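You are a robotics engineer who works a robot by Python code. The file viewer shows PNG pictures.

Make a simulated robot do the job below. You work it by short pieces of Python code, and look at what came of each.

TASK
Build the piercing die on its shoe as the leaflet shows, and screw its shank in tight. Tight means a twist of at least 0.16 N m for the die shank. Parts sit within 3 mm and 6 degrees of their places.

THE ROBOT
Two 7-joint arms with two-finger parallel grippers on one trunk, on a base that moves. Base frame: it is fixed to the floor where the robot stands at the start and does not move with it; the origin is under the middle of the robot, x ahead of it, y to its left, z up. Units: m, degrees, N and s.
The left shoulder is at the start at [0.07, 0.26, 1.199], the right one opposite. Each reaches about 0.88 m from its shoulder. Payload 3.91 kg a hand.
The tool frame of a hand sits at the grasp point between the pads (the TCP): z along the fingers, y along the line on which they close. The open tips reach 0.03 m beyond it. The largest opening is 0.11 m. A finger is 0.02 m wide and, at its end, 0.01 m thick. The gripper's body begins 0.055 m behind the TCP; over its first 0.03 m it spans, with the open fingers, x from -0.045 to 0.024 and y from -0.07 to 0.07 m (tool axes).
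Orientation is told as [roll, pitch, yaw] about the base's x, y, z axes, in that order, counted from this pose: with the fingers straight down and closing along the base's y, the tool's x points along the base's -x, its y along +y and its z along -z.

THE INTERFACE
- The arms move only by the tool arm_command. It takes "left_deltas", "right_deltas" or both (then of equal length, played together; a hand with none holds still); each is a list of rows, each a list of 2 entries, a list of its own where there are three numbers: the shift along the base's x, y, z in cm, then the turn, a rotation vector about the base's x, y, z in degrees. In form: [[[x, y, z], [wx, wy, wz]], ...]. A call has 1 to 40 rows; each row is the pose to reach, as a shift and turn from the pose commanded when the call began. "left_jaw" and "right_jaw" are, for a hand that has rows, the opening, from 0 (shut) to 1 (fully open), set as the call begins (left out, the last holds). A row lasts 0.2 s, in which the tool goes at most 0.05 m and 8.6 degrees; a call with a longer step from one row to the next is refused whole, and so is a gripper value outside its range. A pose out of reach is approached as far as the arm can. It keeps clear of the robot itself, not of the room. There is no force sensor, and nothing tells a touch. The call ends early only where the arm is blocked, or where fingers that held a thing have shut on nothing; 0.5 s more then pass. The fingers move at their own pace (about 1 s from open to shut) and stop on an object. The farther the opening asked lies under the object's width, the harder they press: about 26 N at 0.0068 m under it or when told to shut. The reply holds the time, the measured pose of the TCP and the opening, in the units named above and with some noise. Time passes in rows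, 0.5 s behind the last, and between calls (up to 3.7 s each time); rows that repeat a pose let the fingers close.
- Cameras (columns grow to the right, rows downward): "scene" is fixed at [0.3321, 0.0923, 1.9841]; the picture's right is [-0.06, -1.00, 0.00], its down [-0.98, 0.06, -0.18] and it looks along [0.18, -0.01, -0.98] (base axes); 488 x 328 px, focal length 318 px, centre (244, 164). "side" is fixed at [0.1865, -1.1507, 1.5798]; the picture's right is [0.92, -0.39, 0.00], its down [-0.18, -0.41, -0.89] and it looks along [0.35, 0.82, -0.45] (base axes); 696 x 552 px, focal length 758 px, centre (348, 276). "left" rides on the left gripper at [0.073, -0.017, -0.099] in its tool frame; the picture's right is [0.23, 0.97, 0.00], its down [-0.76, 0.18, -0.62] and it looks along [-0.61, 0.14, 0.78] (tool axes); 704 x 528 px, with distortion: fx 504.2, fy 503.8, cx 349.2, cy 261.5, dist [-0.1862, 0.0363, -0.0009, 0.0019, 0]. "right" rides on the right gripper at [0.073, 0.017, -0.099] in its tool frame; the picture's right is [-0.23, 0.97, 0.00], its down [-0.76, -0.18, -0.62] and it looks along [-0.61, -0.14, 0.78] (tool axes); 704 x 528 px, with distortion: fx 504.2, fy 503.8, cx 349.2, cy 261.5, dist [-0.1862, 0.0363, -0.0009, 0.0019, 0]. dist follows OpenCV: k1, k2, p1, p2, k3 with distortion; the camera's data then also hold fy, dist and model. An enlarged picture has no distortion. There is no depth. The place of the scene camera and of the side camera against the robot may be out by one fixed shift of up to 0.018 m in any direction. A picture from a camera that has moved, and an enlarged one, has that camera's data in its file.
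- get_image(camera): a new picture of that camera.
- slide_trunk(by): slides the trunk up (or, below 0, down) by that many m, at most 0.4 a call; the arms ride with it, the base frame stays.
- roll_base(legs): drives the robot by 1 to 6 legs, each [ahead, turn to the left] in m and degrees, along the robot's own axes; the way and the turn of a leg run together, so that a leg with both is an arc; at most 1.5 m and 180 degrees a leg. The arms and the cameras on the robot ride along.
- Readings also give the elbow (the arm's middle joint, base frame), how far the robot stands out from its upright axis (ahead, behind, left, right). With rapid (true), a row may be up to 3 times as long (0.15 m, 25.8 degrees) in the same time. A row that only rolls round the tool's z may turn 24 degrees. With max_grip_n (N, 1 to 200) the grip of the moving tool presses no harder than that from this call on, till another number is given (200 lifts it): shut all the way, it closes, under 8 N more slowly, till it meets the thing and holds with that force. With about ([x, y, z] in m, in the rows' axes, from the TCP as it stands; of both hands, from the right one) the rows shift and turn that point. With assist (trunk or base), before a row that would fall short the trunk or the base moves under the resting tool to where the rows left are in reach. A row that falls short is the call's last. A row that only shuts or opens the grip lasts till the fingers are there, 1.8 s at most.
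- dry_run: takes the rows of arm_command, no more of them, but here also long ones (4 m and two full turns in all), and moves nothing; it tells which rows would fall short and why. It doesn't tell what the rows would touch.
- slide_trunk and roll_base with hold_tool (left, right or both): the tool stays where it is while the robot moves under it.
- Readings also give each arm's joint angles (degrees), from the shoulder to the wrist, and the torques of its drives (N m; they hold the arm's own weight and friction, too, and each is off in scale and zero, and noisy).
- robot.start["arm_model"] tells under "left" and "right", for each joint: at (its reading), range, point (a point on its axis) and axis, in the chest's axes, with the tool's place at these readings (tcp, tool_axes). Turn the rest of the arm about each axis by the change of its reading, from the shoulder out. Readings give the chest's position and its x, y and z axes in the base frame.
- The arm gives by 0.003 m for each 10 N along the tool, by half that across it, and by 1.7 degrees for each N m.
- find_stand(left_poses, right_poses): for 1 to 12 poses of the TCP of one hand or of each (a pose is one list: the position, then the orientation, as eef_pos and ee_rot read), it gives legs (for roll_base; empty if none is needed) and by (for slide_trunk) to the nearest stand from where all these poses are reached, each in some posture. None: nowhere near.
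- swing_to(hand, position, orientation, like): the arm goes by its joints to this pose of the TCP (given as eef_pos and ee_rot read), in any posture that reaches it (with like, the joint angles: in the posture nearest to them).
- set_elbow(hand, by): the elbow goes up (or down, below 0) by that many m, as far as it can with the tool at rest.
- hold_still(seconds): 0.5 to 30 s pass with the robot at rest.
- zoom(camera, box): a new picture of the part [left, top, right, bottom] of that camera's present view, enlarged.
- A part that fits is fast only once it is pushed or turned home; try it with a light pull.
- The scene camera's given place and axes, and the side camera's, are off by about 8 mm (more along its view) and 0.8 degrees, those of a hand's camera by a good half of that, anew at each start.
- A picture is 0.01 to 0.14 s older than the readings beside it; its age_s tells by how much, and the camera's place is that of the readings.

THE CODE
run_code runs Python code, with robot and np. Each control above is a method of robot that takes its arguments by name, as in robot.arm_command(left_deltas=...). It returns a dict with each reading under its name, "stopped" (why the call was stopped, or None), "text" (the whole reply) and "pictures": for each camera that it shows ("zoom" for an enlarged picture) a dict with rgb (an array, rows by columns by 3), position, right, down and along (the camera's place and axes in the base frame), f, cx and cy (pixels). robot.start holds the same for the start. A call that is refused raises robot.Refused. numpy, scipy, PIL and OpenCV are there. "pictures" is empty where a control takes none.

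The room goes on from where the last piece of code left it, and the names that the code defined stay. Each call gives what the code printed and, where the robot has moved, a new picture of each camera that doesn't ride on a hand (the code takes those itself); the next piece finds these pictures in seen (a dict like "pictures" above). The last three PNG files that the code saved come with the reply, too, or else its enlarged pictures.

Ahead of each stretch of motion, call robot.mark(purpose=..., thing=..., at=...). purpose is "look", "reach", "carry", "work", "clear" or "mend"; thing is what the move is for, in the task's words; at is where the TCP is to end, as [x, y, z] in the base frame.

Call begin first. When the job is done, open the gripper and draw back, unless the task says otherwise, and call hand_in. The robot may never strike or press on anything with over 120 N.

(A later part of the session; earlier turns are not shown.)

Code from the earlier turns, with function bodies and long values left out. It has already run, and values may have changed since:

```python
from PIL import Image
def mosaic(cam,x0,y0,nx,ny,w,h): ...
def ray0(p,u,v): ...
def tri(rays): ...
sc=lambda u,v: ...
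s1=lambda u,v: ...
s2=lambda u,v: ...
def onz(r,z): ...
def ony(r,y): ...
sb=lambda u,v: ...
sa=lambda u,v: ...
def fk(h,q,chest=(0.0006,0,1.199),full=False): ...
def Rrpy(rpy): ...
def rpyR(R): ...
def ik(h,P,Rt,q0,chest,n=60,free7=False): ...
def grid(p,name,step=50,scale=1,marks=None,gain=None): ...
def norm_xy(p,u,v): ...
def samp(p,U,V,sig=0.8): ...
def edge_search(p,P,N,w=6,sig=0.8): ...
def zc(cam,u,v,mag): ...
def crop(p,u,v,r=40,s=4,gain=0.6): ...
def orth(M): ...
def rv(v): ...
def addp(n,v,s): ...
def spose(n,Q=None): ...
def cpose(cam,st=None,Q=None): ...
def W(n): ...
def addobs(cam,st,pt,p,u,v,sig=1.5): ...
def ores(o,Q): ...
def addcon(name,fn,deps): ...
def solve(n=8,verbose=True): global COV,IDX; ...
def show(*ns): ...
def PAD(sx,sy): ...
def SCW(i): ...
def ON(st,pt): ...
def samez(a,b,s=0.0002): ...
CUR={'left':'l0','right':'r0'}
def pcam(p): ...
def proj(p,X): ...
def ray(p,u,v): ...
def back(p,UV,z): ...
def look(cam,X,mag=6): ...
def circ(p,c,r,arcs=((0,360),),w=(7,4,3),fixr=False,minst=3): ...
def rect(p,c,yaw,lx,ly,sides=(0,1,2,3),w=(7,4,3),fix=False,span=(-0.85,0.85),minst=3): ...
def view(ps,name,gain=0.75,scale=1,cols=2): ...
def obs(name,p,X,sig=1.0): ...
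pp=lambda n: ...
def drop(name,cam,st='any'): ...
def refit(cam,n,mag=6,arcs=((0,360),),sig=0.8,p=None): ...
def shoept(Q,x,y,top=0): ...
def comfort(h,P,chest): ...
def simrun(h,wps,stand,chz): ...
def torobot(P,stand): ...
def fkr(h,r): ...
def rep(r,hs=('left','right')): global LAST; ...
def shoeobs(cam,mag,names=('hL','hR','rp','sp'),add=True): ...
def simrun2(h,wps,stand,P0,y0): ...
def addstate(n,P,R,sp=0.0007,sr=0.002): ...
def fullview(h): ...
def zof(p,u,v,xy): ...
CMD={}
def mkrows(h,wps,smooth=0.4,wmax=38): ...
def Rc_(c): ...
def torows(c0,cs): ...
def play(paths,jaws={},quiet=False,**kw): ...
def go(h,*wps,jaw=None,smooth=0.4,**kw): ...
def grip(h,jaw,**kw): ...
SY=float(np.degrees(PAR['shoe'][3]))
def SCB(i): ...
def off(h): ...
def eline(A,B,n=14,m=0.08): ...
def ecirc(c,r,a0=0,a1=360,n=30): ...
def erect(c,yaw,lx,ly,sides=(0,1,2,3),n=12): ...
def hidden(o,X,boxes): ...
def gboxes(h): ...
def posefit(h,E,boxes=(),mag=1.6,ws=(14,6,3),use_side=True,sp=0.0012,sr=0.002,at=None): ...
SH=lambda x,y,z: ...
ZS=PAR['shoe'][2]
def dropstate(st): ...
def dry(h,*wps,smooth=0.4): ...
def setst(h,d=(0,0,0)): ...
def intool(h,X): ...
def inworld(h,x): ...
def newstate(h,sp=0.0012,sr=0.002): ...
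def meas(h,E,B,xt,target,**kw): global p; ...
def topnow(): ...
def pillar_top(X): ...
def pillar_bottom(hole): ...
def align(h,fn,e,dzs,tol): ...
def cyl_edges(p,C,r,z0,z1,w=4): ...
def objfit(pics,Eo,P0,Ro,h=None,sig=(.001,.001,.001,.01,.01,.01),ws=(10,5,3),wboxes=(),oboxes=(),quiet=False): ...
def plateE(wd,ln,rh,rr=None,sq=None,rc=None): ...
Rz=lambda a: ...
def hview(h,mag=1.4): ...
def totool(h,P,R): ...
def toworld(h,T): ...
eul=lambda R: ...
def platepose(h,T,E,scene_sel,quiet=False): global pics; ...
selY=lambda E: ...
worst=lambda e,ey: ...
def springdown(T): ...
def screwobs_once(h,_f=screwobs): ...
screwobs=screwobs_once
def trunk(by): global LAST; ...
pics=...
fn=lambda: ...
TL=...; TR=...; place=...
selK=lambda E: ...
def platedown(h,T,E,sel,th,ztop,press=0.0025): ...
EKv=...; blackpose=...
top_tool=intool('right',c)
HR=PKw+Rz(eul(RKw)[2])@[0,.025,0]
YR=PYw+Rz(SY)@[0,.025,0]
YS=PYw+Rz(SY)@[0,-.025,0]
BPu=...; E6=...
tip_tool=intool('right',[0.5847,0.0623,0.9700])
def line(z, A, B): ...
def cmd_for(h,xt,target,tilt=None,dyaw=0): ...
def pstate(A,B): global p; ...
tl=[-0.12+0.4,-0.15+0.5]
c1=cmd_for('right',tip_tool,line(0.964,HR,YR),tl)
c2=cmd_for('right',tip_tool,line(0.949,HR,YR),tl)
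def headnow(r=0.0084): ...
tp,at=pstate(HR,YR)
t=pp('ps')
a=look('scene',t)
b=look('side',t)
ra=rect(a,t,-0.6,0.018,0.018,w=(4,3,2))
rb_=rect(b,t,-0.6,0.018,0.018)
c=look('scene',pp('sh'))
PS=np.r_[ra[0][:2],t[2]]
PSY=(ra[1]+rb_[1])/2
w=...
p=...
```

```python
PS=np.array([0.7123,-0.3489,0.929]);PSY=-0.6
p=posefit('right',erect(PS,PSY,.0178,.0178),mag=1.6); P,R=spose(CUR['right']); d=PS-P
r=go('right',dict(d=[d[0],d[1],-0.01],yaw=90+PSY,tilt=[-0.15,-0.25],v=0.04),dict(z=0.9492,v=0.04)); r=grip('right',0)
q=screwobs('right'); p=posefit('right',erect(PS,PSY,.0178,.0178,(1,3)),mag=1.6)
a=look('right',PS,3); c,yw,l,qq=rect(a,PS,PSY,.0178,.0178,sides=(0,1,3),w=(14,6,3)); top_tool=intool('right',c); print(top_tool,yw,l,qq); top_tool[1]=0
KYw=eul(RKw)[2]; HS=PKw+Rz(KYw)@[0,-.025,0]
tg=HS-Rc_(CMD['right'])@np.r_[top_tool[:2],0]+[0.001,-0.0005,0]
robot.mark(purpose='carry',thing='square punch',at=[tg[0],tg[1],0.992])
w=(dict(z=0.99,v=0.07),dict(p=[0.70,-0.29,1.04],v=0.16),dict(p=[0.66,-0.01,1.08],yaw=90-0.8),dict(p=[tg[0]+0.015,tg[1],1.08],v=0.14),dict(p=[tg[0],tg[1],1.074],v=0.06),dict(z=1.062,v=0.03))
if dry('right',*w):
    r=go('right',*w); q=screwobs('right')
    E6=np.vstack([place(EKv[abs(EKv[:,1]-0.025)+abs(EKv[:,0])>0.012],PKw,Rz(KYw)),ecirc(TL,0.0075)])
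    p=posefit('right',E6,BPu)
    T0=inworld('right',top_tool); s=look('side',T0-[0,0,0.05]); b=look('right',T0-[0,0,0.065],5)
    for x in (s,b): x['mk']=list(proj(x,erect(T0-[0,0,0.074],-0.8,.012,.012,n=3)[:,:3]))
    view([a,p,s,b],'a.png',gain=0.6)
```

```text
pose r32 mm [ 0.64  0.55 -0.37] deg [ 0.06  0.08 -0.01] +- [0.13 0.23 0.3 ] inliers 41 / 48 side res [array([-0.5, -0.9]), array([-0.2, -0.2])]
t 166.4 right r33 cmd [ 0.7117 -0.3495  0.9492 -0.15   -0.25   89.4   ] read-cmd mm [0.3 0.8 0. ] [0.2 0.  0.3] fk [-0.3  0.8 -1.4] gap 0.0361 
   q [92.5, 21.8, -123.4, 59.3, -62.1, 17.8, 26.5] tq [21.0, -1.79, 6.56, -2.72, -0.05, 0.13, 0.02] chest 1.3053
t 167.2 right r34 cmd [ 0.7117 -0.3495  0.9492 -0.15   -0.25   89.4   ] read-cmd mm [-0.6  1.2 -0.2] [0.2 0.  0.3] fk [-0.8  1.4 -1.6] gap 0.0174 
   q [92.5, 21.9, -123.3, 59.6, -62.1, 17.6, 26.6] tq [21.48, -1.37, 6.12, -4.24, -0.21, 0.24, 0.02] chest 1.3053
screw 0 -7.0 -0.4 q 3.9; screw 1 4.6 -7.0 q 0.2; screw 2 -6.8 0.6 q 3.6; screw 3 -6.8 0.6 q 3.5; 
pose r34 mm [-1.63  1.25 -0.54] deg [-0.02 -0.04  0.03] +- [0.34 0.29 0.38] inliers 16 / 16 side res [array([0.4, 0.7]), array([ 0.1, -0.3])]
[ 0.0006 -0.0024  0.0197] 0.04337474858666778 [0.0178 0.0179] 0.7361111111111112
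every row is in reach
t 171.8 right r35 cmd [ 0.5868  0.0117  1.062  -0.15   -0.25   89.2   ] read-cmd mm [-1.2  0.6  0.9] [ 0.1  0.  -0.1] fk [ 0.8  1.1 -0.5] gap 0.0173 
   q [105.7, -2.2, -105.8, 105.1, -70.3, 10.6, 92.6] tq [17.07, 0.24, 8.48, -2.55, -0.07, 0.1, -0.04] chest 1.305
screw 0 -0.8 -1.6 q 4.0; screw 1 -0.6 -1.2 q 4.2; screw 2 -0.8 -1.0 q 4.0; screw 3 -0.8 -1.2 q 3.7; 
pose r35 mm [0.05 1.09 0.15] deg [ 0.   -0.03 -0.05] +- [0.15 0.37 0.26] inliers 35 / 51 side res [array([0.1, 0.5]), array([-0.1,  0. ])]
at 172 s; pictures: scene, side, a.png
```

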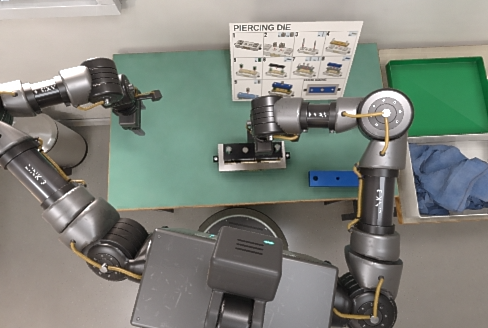

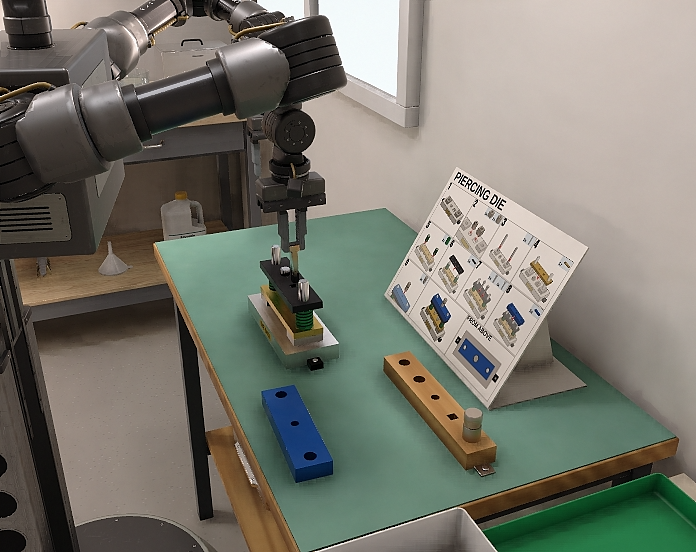

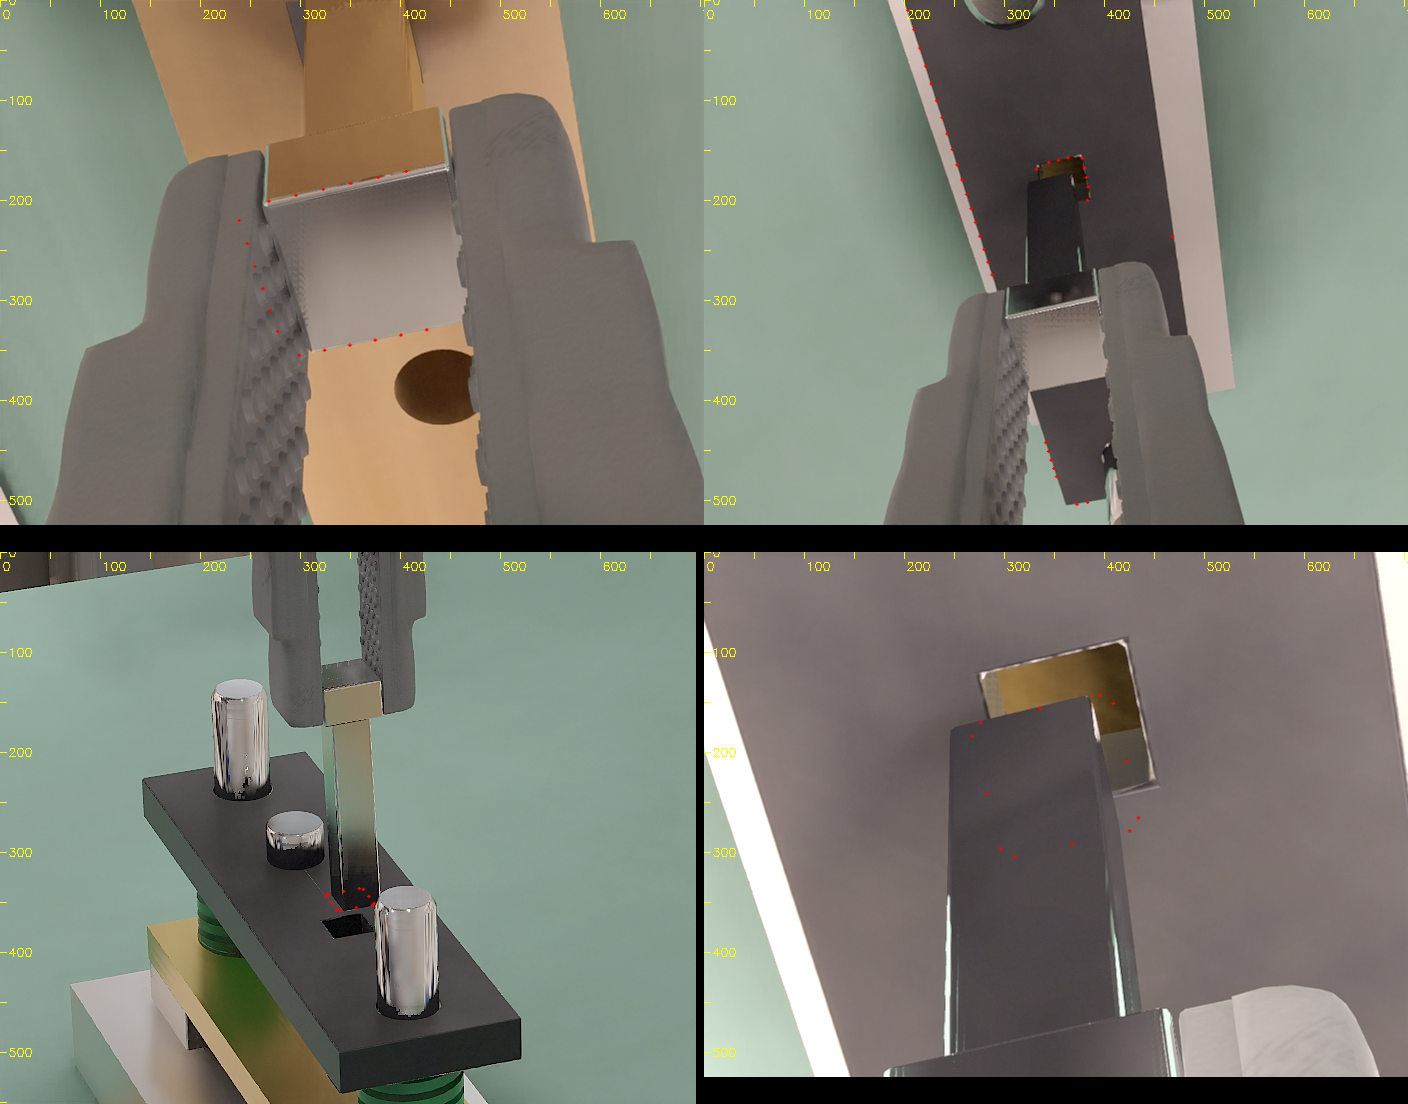

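```python
zt=T0[2]-0.0738
C=back(b,[(245.5,177),(386.5,142.5)],zt); Hc=back(b,[(273,120),(425,83.5),(455,233)],0.96)
print(C,np.linalg.norm(C[0]-C[1]),np.degrees(np.arctan2(*(C[0]-C[1])[[1,0]])));print(Hc,np.linalg.norm(Hc[0]-Hc[1]),np.degrees(np.arctan2(*(Hc[0]-Hc[1])[[1,0]])),(Hc[0]+Hc[2])/2)
print('T0',T0,'HS',HS,'YS',YS)
tipc=C.mean(0)+[0,0.006,0]; b['mk']=[];s['mk']=[]
print(rect(b,tipc,-0.8,.012,.012,sides=(3,),fix=True),rect(s,tipc,-0.8,.012,.012,sides=(2,3),fix=True,w=(3,2)))
print(rect(b,HS,-0.8,.0135,.0135,sides=(2,3),fix=True,span=(-0.7,0.7)))
Image.fromarray(np.hstack([grid(b,None,marks=b['mk'],gain=0.6)[:520],crop(s,350,350,65,4)])).save('a.png')
```

```text
[[0.5945 0.006  0.9687]
 [0.5825 0.006  0.9687]] 0.0119763218534277 -0.2154137885969912
[[0.592  0.0049 0.96  ]
 [0.5788 0.005  0.96  ]
 [0.5791 0.0184 0.96  ]] 0.013232090736492374 -0.6421484658065776 [0.5856 0.0116 0.96  ]
T0 [0.5869 0.0122 1.0425] HS [0.5858 0.0117 0.9599] YS [0.5858 0.0122 0.9063]
(array([0.5885, 0.0119, 0.9687]), -0.4562261248217906, array([0.012, 0.012]), 1.0) (array([0.5886, 0.0113, 0.9687]), -1.2807847402268662, array([0.012, 0.012]), 0.9583333333333334)
(array([0.5862, 0.0119, 0.9599]), -1.0103868226717296, array([0.0135, 0.0135]), 0.9166666666666666)
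at 172 s; pictures: a.png
```

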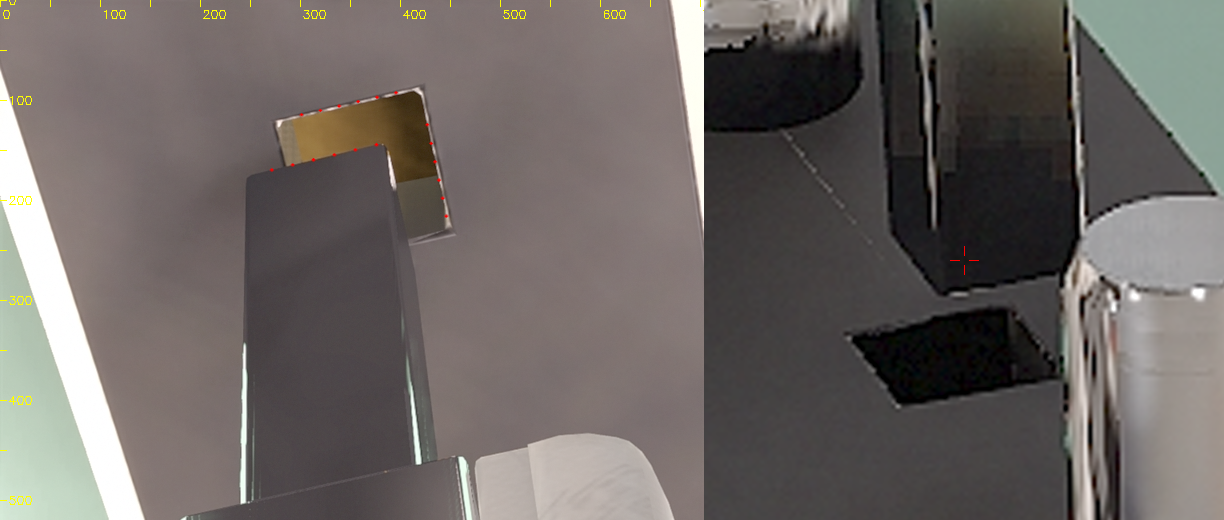

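```python
E6=np.vstack([place(EKv[abs(EKv[:,1]-0.025)+abs(EKv[:,0])>0.012],PKw,RKw),ecirc(TL,0.0075),erect(SH(0,0,ZS),SY,0.1,0.24,(0,2))])
tip_tool=intool('right',[0.5886,0.0120,0.9686])
p=posefit('right',E6,BPu); Hc=back(b,[(273,120),(425,83.5),(455,233)],0.96); print((Hc[0]+Hc[2])/2,HS,inworld('right',tip_tool))
tl=[-0.15+0.45,-0.25+1.3]
c1=cmd_for('right',tip_tool,np.r_[HS[:2],0.9628],tl,-0.35)
go('right',dict(p=c1,tilt=tl,dyaw=-0.35,v=0.015),smooth=0.2); tp,at=pstate(HS,YS)
def tipview():
    tp=inworld('right',tip_tool); b=look('right',tp,6); s=look('side',tp); b['mk']=list(proj(b,[HS+Rz(KYw)@[sx*.0066,sy*.0066,0] for sx in(1,-1) for sy in (1,-1)]+[tp+Rz(KYw)@[sx*.006,-.006,0] for sx in(1,-1)]))
    u,v=proj(s,tp)[0]; Image.fromarray(np.hstack([grid(b,None,marks=b['mk'],gain=0.6)[:520],crop(s,u,v,65,4,0.5)])).save('a.png')
tipview()
```

```text
pose r35 mm [ 0.21  1.34 -0.05] deg [-0.04 -0.06 -0.14] +- [0.14 0.34 0.24] inliers 107 / 111 side res [array([0.1, 0.8]), array([-0.1,  0.3])]
[0.5858 0.0117 0.96  ] [0.5858 0.0117 0.9599] [0.5888 0.0122 0.9684]
t 172.7 right r36 cmd [ 0.5859  0.0105  1.0564  0.3     1.05   88.85  ] read-cmd mm [-1.8  0.4 -1. ] [ 0.2 -0.3  0.2] fk [-0.1  0.3 -1.3] gap 0.0173 
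   q [104.7, -1.6, -106.0, 104.9, -69.9, 10.8, 92.0] tq [16.51, 0.81, 8.28, -1.63, -0.11, 0.13, 0.03] chest 1.305
screw 0 -3.8 1.4 q 4.0; screw 1 -3.6 2.0 q 3.9; screw 2 -3.6 2.8 q 3.8; screw 3 -3.6 3.2 q 3.6; 
pose r36 mm [-0.99  1.13 -1.39] deg [ 0.02 -0.12  0.09] +- [0.16 0.56 0.27] inliers 96 / 101 side res [array([0.2, 0.6]), array([0. , 0.1])]
tip z 0.9615 head z 1.0354 tip-yellow [-1.12 -0.68] axis-black [-1.1  -0.08]
at 173 s; pictures: scene, side, a.png
```

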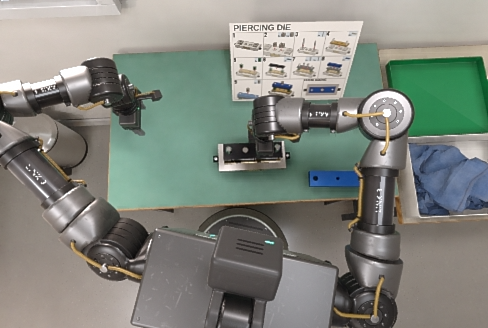

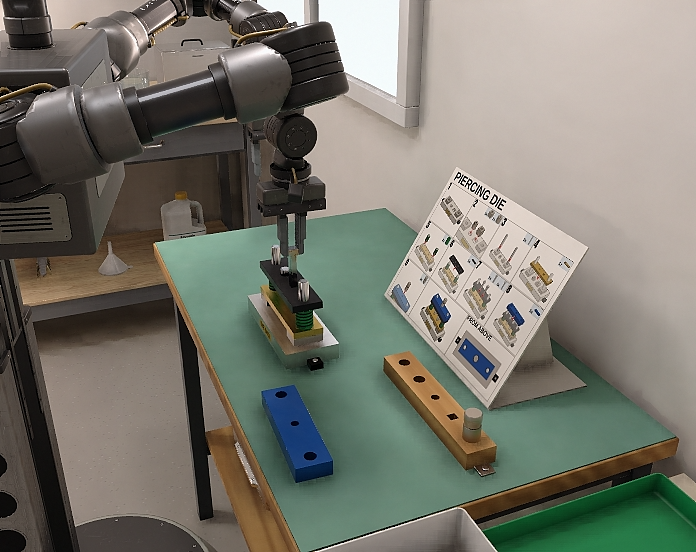

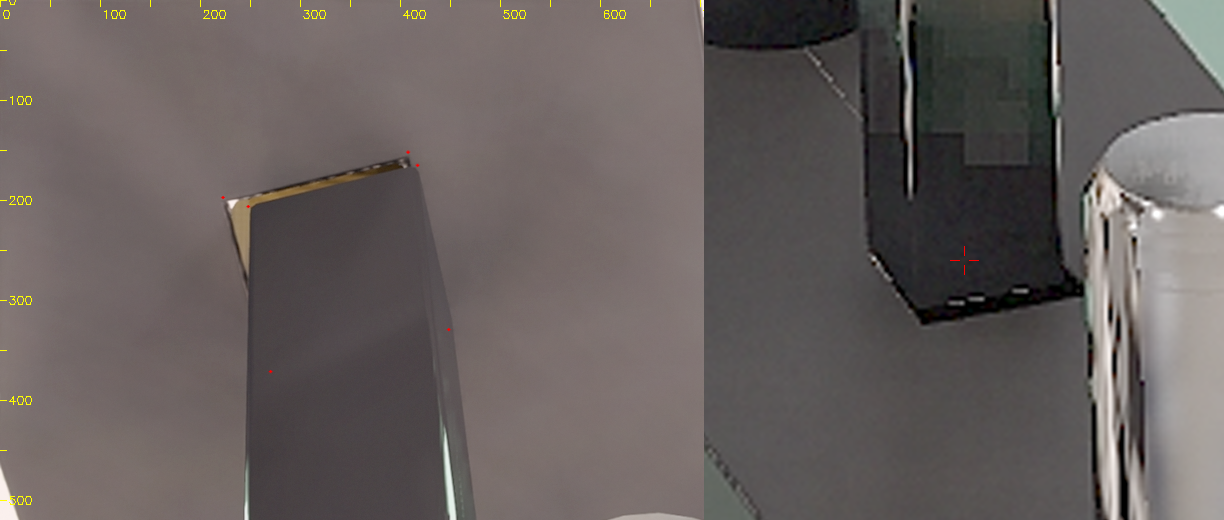

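```python
go('right',dict(d=[0.0008,0.0002,0],v=0.015),smooth=0.05); tp,at=pstate(HS,YS); e=at-HS-[-0.0001,0.0002,0]
if abs(e[:2]).max()<0.0005:
    go('right',dict(d=[-e[0]*.6,-e[1]*.6,-0.0005],t=0.2),dict(d=[0,0,-0.006],v=0.015),smooth=0.05); tp,at=pstate(HS,YS)
tipview()
```

```text
t 172.9 right r37 cmd [ 0.5867  0.0107  1.0564  0.3     1.05   88.85  ] read-cmd mm [-2.8  0.6 -0.8] [ 0.2 -0.3  0.2] fk [-1.1  0.5 -1.1] gap 0.0173 
   q [104.7, -1.6, -106.0, 104.9, -69.9, 10.8, 92.0] tq [17.56, 0.29, 8.88, -2.64, -0.26, 0.25, 0.0] chest 1.305
screw 0 -2.2 0.8 q 4.0; screw 1 -2.2 1.2 q 4.0; screw 2 -2.2 2.2 q 3.9; screw 3 -2.0 2.6 q 4.0; 
pose r37 mm [-2.14  1.1  -1.18] deg [ 0.   -0.13  0.09] +- [0.14 0.34 0.24] inliers 98 / 105 side res [array([0.1, 0.6]), array([0.2, 0.3])]
tip z 0.9617 head z 1.0356 tip-yellow [-1.45 -0.54] axis-black [-1.43  0.06]
at 173 s; pictures: scene, side, a.png
```

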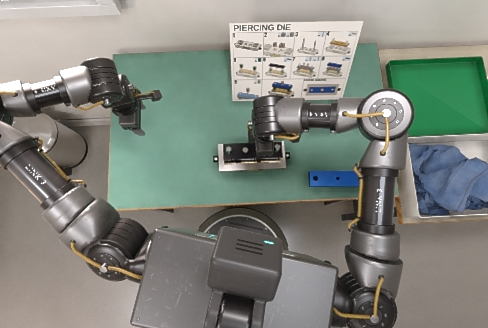

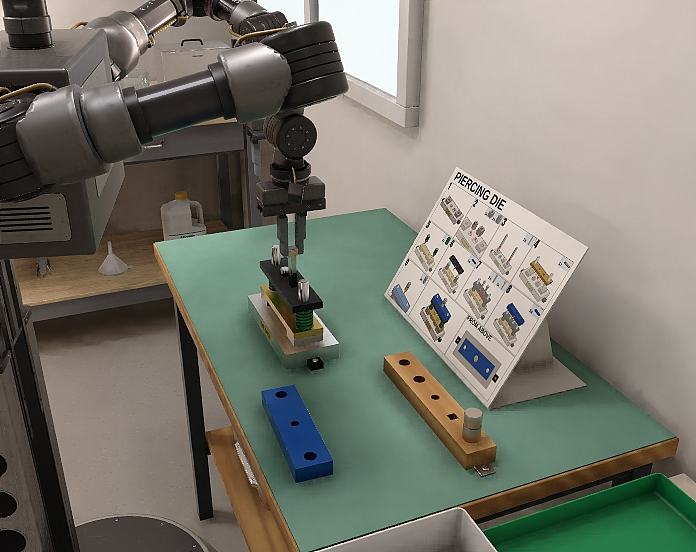

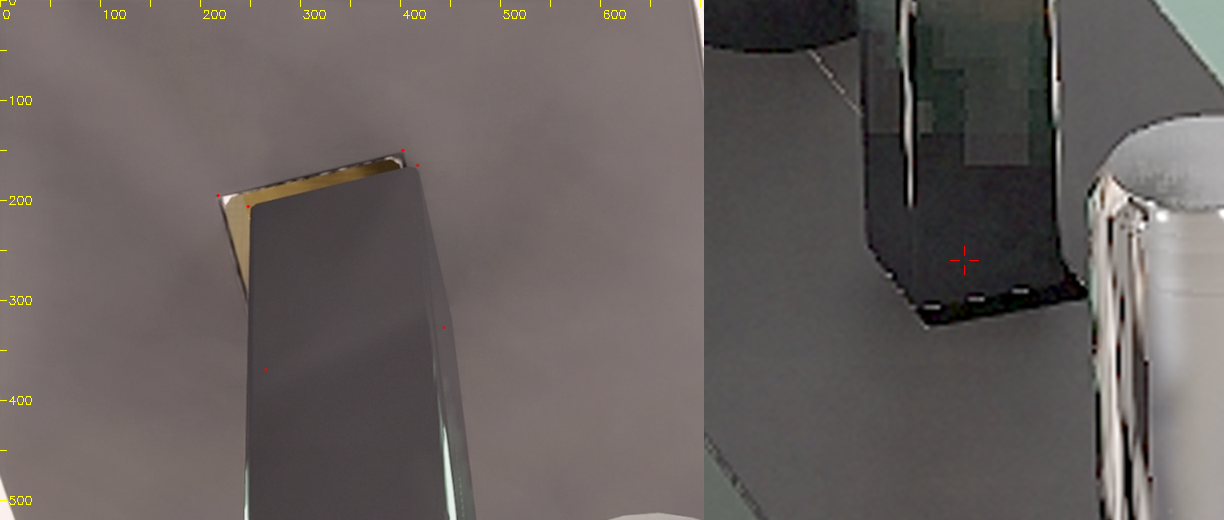

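```python
go('right',dict(d=[0.0002,0,0],t=0.05),dict(t=0.5),smooth=0.0); tp,at=pstate(HS,YS); e=at-HS-[-0.0001,0.0001,0]
if abs(e[:2]).max()<0.0005:
    go('right',dict(d=[-e[0]*.6,-e[1]*.6,-0.0005],t=0.2),dict(d=[0,0,-0.006],v=0.015),smooth=0.05); tp,at=pstate(HS,YS)
tipview()
```

```text
t 173.7 right r38 cmd [ 0.5869  0.0107  1.0564  0.3     1.05   88.85  ] read-cmd mm [-1.8  0.3  0.6] [ 0.2 -0.3  0.4] fk [-0.7 -0.4 -0.5] gap 0.0173 
   q [104.8, -1.5, -106.0, 104.9, -69.9, 10.9, 91.8] tq [17.39, 0.58, 8.59, -1.62, -0.19, 0.31, 0.05] chest 1.305
screw 0 -4.4 0.4 q 4.0; screw 1 -4.4 1.0 q 3.9; screw 2 -4.2 1.8 q 3.6; screw 3 -4.4 2.2 q 3.3; 
pose r38 mm [-1.49  0.63 -0.46] deg [ 0.   -0.11  0.12] +- [0.15 0.47 0.25] inliers 100 / 102 side res [array([0.1, 0.7]), array([0.2, 0.2])]
tip z 0.9624 head z 1.0363 tip-yellow [-0.63 -1.01] axis-black [-0.61 -0.4 ]
at 174 s; pictures: scene, side, a.png
```

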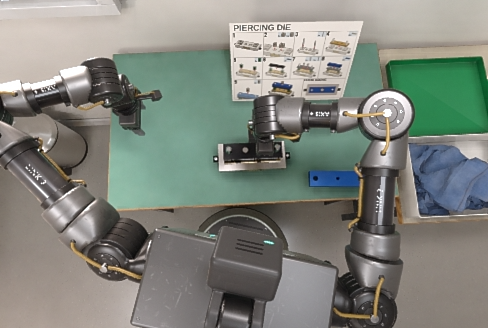

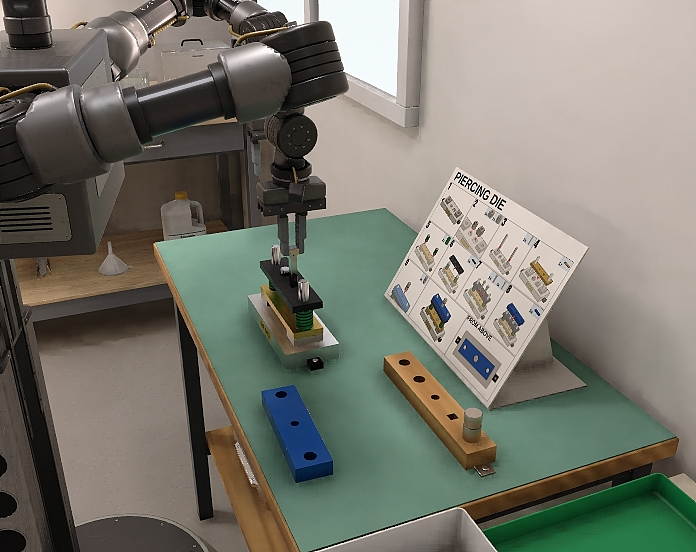

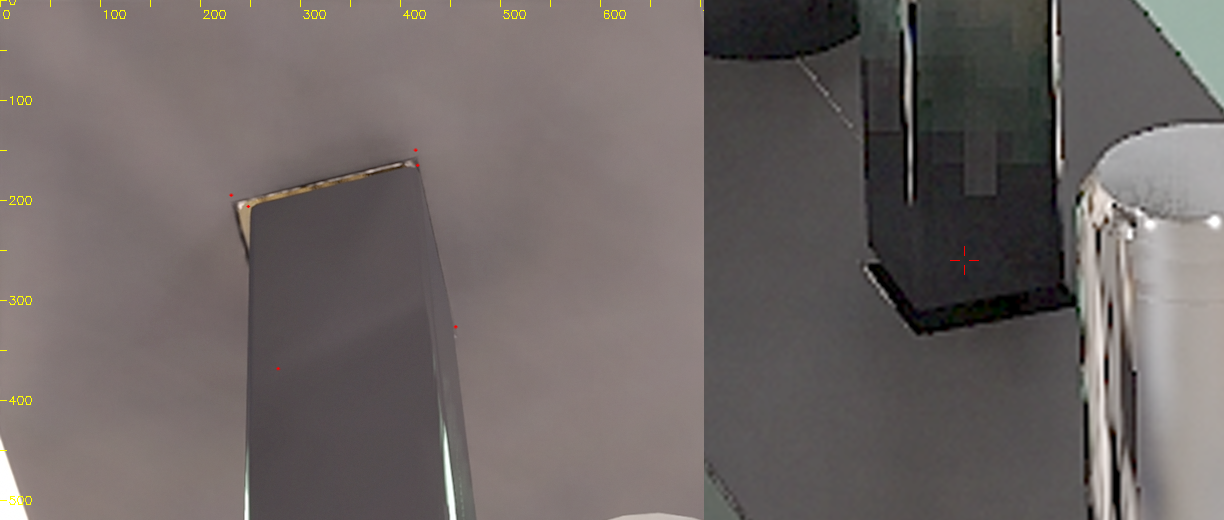

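```python
go('right',dict(d=[0.0006,0.0009,-0.001],dyaw=-0.1,t=0.2),dict(t=0.4),smooth=0.0); tp,at=pstate(HS,YS)
tipview()
```

```text
t 174.4 right r39 cmd [ 0.5875  0.0116  1.0554  0.3     1.05   88.75  ] read-cmd mm [-1.   0.4 -0.1] [ 0.2 -0.2 -0.1] fk [-1.3  0.8 -0.8] gap 0.0173 
   q [104.6, -1.9, -106.0, 104.5, -70.0, 10.9, 92.2] tq [16.58, 0.37, 8.8, -2.47, -0.27, 0.15, 0.01] chest 1.305
screw 0 -5.6 -1.6 q 4.0; screw 1 -5.6 -1.2 q 3.8; screw 2 -5.8 -0.8 q 3.9; screw 3 -6.0 -0.4 q 3.5; 
pose r39 mm [-1.5   1.42 -0.22] deg [-0.04 -0.12 -0.15] +- [0.13 0.33 0.23] inliers 100 / 104 side res [array([0.2, 0.9]), array([0.1, 0.5])]
tip z 0.9616 head z 1.0355 tip-yellow [-0.03  0.61] axis-black [-0.01  1.21]
at 174 s; pictures: scene, side, a.png
```

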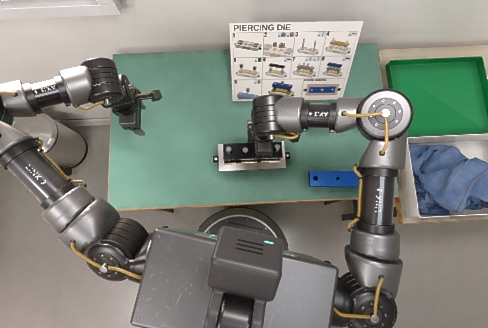

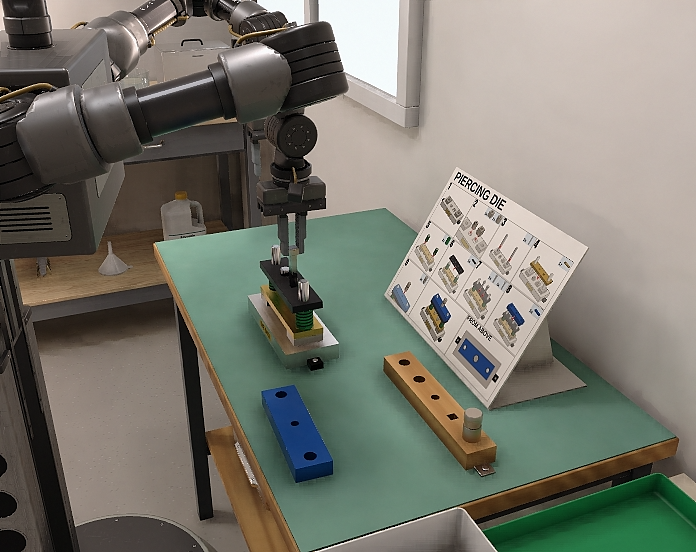

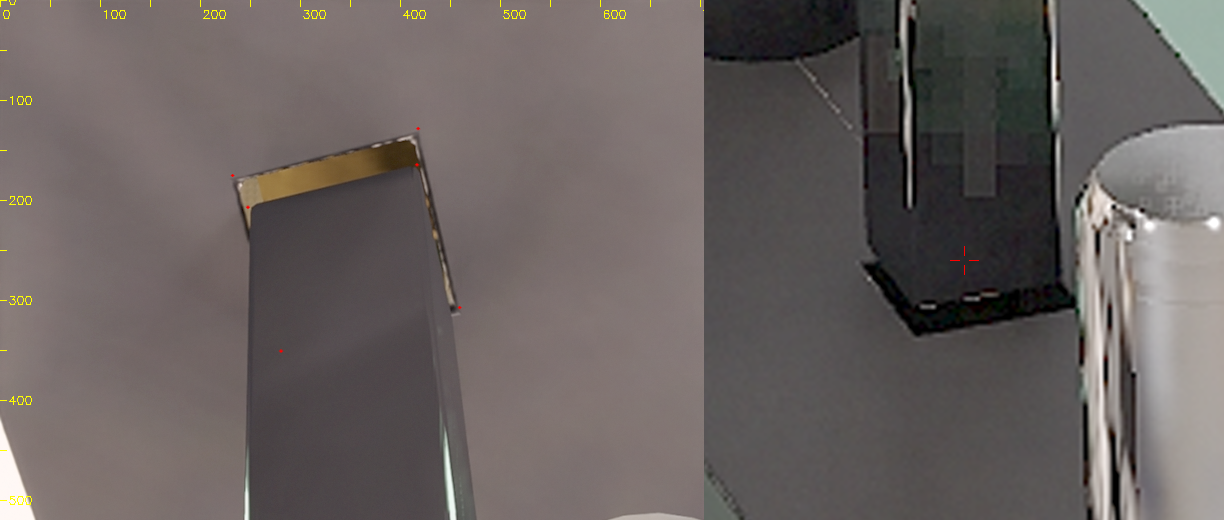

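```python
go('right',dict(d=[0,-0.0002,-0.0022],t=0.4),dict(d=[0,-0.0006,-0.0006],t=0.6),dict(d=[0,0,-0.0015],t=0.4),smooth=0.0); tp,at=pstate(HS,YS)
tipview()
```

```text
t 176.2 right r40 cmd [ 0.5875  0.0108  1.0511  0.3     1.05   88.75  ] read-cmd mm [-2.8  0.9 -1.5] [ 0.2 -0.6 -0.1] fk [-3.1  0.9 -1.2] gap 0.0173 
   q [104.0, -1.7, -106.3, 104.9, -69.8, 9.9, 92.4] tq [16.85, 0.34, 8.19, -1.42, -0.13, 0.55, -0.03] chest 1.3057
screw 0 0.8 1.4 q 3.9; screw 1 0.8 1.8 q 4.0; screw 2 0.6 3.2 q 3.9; screw 3 0.6 3.8 q 3.8; 
pose r40 mm [-1.91  1.21 -1.78] deg [-0.05 -0.33 -0.15] +- [0.13 0.34 0.24] inliers 98 / 100 side res [array([0.4, 0.6]), array([0.4, 0.5])]
tip z 0.9558 head z 1.0297 tip-yellow [-0.09 -0.43] axis-black [-0.08  0.15]
at 176 s; pictures: scene, side, a.png
```

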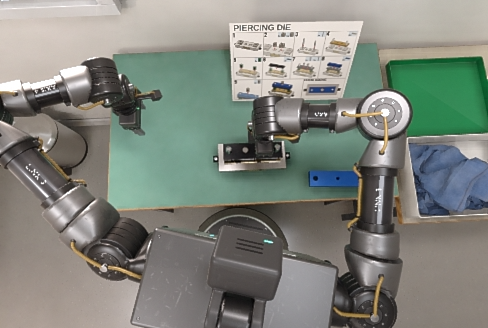

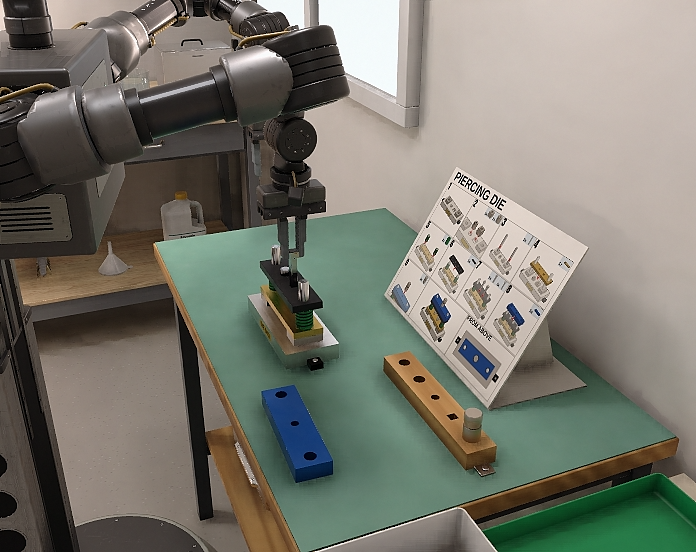

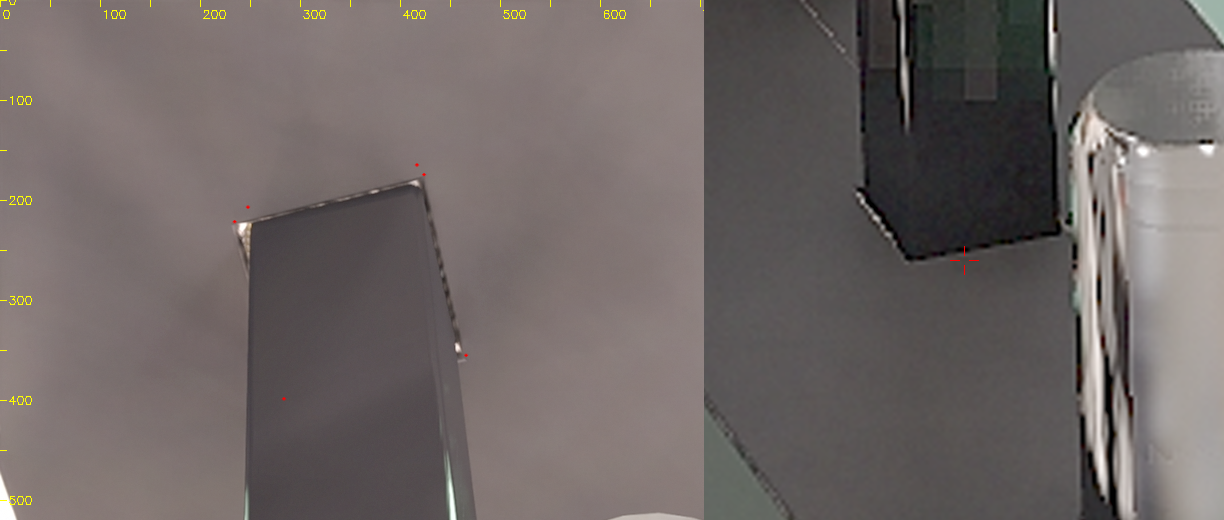

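```python
ax=inworld('right',tip_tool)-inworld('right',top_tool); print(ax*1000)
tl=[CMD['right'][3]+np.degrees((0.0006-ax[1])/0.074)*0.8,CMD['right'][4]+np.degrees(ax[0]/0.074)*0.6]; print(tl)
go('right',dict(p=cmd_for('right',tip_tool,line(0.9085,HS,YS),tl),tilt=tl,v=0.035),smooth=0.3); tp,at=pstate(HS,YS)
if abs((tp-YS)[:2]).max()<0.0005:
    go('right',dict(d=[-(tp-YS)[0]*.5,-(tp-YS)[1]*.5,-0.002],v=0.012),dict(d=[0,0,-0.0055],v=0.015),smooth=0.1); tp,at=pstate(HS,YS)
    if tp[2]<0.9045:
        go('right',dict(d=[0,0,0.9708-inworld('right',top_tool)[2]],v=0.02),smooth=0.1); tp,at=pstate(HS,YS)
view([p,look('side',HS-[0,0,0.01])],'a.png',gain=0.6)
```

```text
[  0.3797   0.2911 -73.8992]
[np.float64(0.4913399866105669), np.float64(1.2263727427444093)]
t 178.4 right r41 cmd [ 0.5879  0.0108  1.0039  0.4913  1.2264 88.75  ] read-cmd mm [-1.9  0.7 -0.2] [-0.1  0.2 -0.1] fk [-1.6  1.7  1.1] gap 0.0173 
   q [98.7, -2.9, -109.6, 101.6, -68.2, 5.8, 90.0] tq [17.26, -0.8, 8.78, -1.36, -0.17, 0.23, 0.02] chest 1.3071
screw 0 0.4 1.2 q 4.1; screw 1 0.4 1.0 q 4.1; screw 2 0.0 0.8 q 3.7; screw 3 0.2 0.4 q 3.4; 
pose r41 mm [-1.45  1.22 -0.43] deg [ 0.01  0.05 -0.15] +- [0.12 0.33 0.26] inliers 57 / 66 side res [array([-0.3,  0. ]), array([-0.3,  0.1])]
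tip z 0.9099 head z 0.9838 tip-yellow [-0.16 -0.01] axis-black [0.07 0.17]
t 179.5 right r42 cmd [ 0.588   0.0108  0.9964  0.4913  1.2264 88.75  ] read-cmd mm [-1.6  0.9 -1. ] [ 0.2  0.1 -0. ] fk [-1.5  1.   0.7] gap 0.0173 
   q [97.8, -2.8, -110.2, 101.2, -67.7, 5.0, 89.4] tq [17.66, 0.65, 7.41, -2.29, -0.72, 0.05, 0.03] chest 1.3071
screw 0 -1.8 2.2 q 4.1; screw 1 -2.0 2.0 q 3.8; screw 2 -2.2 2.0 q 3.8; screw 3 -2.4 1.8 q 3.8; 
pose r42 mm [-1.13  0.88 -0.84] deg [ 0.    0.05 -0.08] +- [0.13 0.64 0.3 ] inliers 55 / 63 side res [array([-0.4,  0.1]), array([-0.1,  0.3])]
tip z 0.902 head z 0.9758 tip-yellow [ 0.24 -0.36] axis-black [ 0.5  -0.24]
t 180.0 right r43 cmd [ 0.588   0.0108  0.9913  0.4913  1.2264 88.75  ] read-cmd mm [-0.3  0.8 -0.1] [ 0.2  0.1 -0. ] fk [-1.7  1.9  1.9] gap 0.0173 
   q [97.3, -2.9, -110.4, 100.9, -67.5, 4.6, 89.3] tq [16.47, 0.83, 6.56, -1.49, -0.75, 0.01, -0.02] chest 1.3072
screw 0 -3.0 0.6 q 4.1; screw 1 -3.2 0.4 q 3.9; screw 2 -3.2 0.4 q 3.8; screw 3 -3.6 0.4 q 3.7; 
pose r43 mm [-1.09  1.41 -0.07] deg [-0.    0.05 -0.1 ] +- [0.12 0.6  0.29] inliers 62 / 62 side res [array([-0.3,  0.3]), array([-0. ,  0.4])]
tip z 0.8977 head z 0.9716 tip-yellow [0.26 0.17] axis-black [0.55 0.26]
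at 180 s; pictures: scene, side, a.png
```

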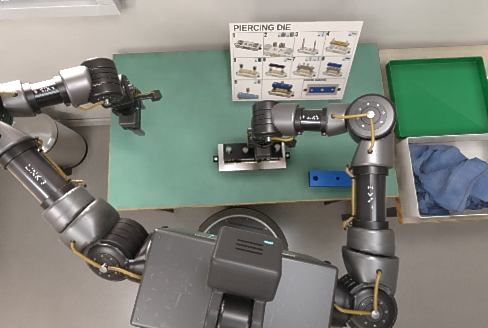

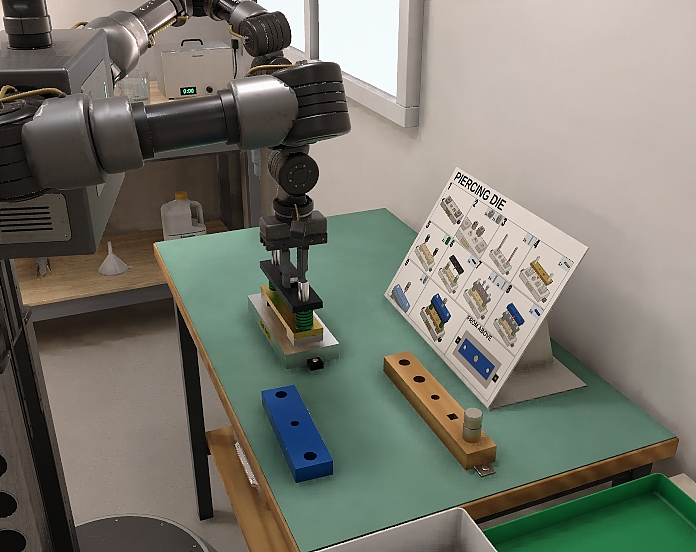

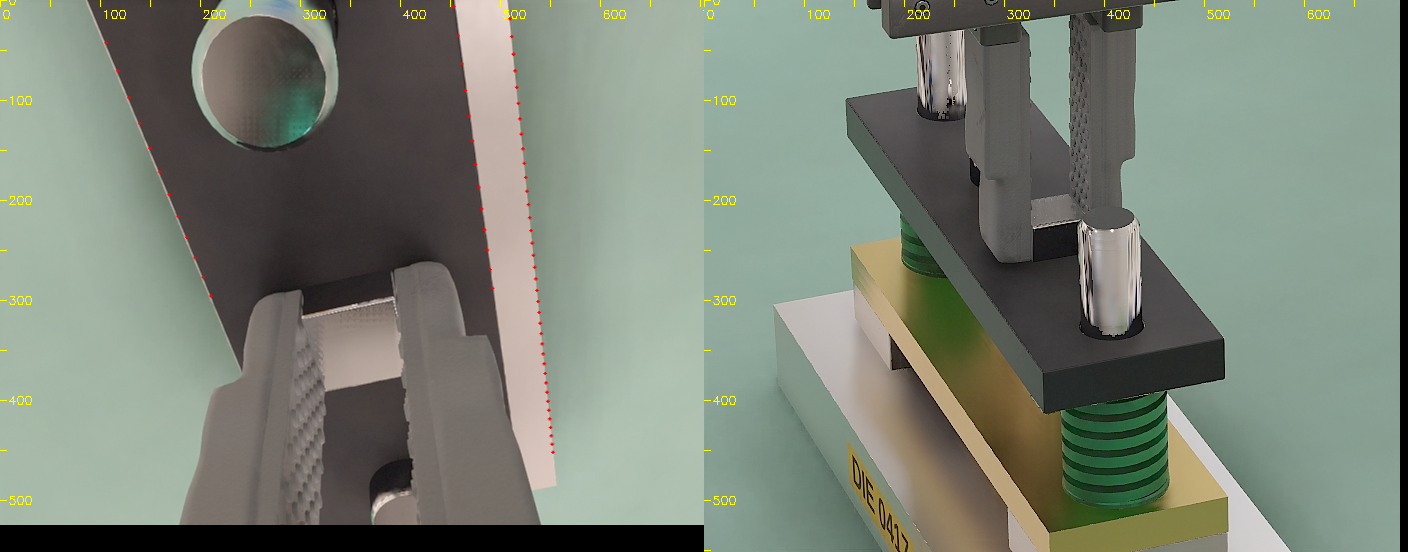

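```python
robot.mark(purpose='clear',thing='square punch',at=[0.587,0.0,1.05])
grip('right',0.075)
bc=pp('b_C'); BY_=-3.68
w=(dict(z=1.035,v=0.12),dict(p=[0.565,-0.04,1.055],tilt=[-0.12,-0.2]),dict(p=[0.50,-0.20,0.99],yaw=90+BY_),dict(p=[bc[0]+0.001,bc[1]-0.0008,0.945],v=0.14),dict(z=0.92,v=0.05))
if dry('right',*w,dict(z=0.881),dict(z=0.94),dict(p=[0.54,-0.17,1.05]),dict(p=[0.586,0.037,1.06])):
    robot.mark(purpose='reach',thing='top plate (blue)',at=[bc[0],bc[1],0.882])
    r=go('right',*w); q=screwobs('right'); EB=plateE(.055,.2,.0095,rc=.0064); E_blue=place(EB,bc,Rz(BY_)); p=posefit('right',E_blue,mag=1.4,sp=0.002)
    EKv=EKv[abs(EKv[:,0])+abs(abs(EKv[:,1])-0.025)>0.015]; blackpose()
    TL,a,b=pillar_top(TL); TR,a,b=pillar_top(TR)
    print('round head',tri([ray(x,*proj(x,circ(x,HR+[0,0,.012],0.0084,w=(4,3))[0])[0]) for x in pics]))
    print('square head',[rect(x,HS+[0,0,.012],-0.8,.0178,.0178,w=(4,3),sides=(1,2,3)) for x in pics])
    view([p,q]+pics,'a.png',gain=0.6)
```

```text
t 181.4 right r44 cmd [ 0.588   0.0108  0.9913  0.4913  1.2264 88.75  ] read-cmd mm [-0.9  0.6 -1.4] [ 0.2  0.1 -0. ] fk [-1.7  0.6 -0.4] gap 0.075 
   q [97.1, -2.9, -110.6, 100.9, -67.5, 4.3, 89.2] tq [17.18, -0.57, 8.47, -0.51, -0.19, 0.21, -0.11] chest 1.3071
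every row is in reach
t 185.0 right r45 cmd [ 0.4873 -0.2657  0.92   -0.12   -0.2    86.32  ] read-cmd mm [-1.7  1.1 -0.2] [ 0.  -0.1  0.1] fk [-2.2  0.9  0.9] gap 0.075 
   q [91.5, 40.7, -122.3, 121.4, -62.1, -15.0, 65.0] tq [14.97, -0.98, 7.17, 1.32, -0.18, 0.17, 0.05] chest 1.3075
screw 0 1.0 -1.0 q 4.0; screw 1 1.0 -1.0 q 4.2; screw 2 1.4 -0.4 q 4.2; screw 3 1.4 -0.2 q 3.8; 
pose r45 mm [-1.45  1.01 -0.45] deg [-0.12  0.01  0.07] +- [0.09 0.28 0.26] inliers 106 / 107 side res [array([-0. ,  0.8]), array([0.1, 0.9])]
obj d mm [ 0.97 -0.57 -0.47] deg [-0.22 -0.47  0.11] +- [0.12 0.18 0.21] [0.14 0.34 0.1 ] [('side', 43, 46), ('scene', 104, 104)]
black [0.5872 0.0368 0.9595] [-0.2188 -0.4697 -0.5433] [ 1.0836 -0.4384 53.2151]
pillar top [0.5875 0.1171 0.9955] [0.0004 0.0004] (np.float64(0.008345976213054123), 0.8347630718954249) (np.float64(0.0075), 0.0)
pillar top [ 0.586 -0.043  0.997] [0.0003 0.0003] (np.float64(0.00799984598119717), 0.9035714285714286) (np.float64(0.007889313824111323), 0.47453703703703703)
round head (array([0.5875, 0.0617, 0.9725]), [np.float64(0.00047867898995099787), np.float64(0.00047867898995104845)])
square head [(array([0.5857, 0.0112, 0.9719]), -8.835489010134353, array([0.0178, 0.0206]), 0.09722222222222222), (array([0.5863, 0.0119, 0.9719]), -0.7644485969032196, array([0.0178, 0.0179]), 1.0)]
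at 185 s; pictures: scene, side, a.png
```

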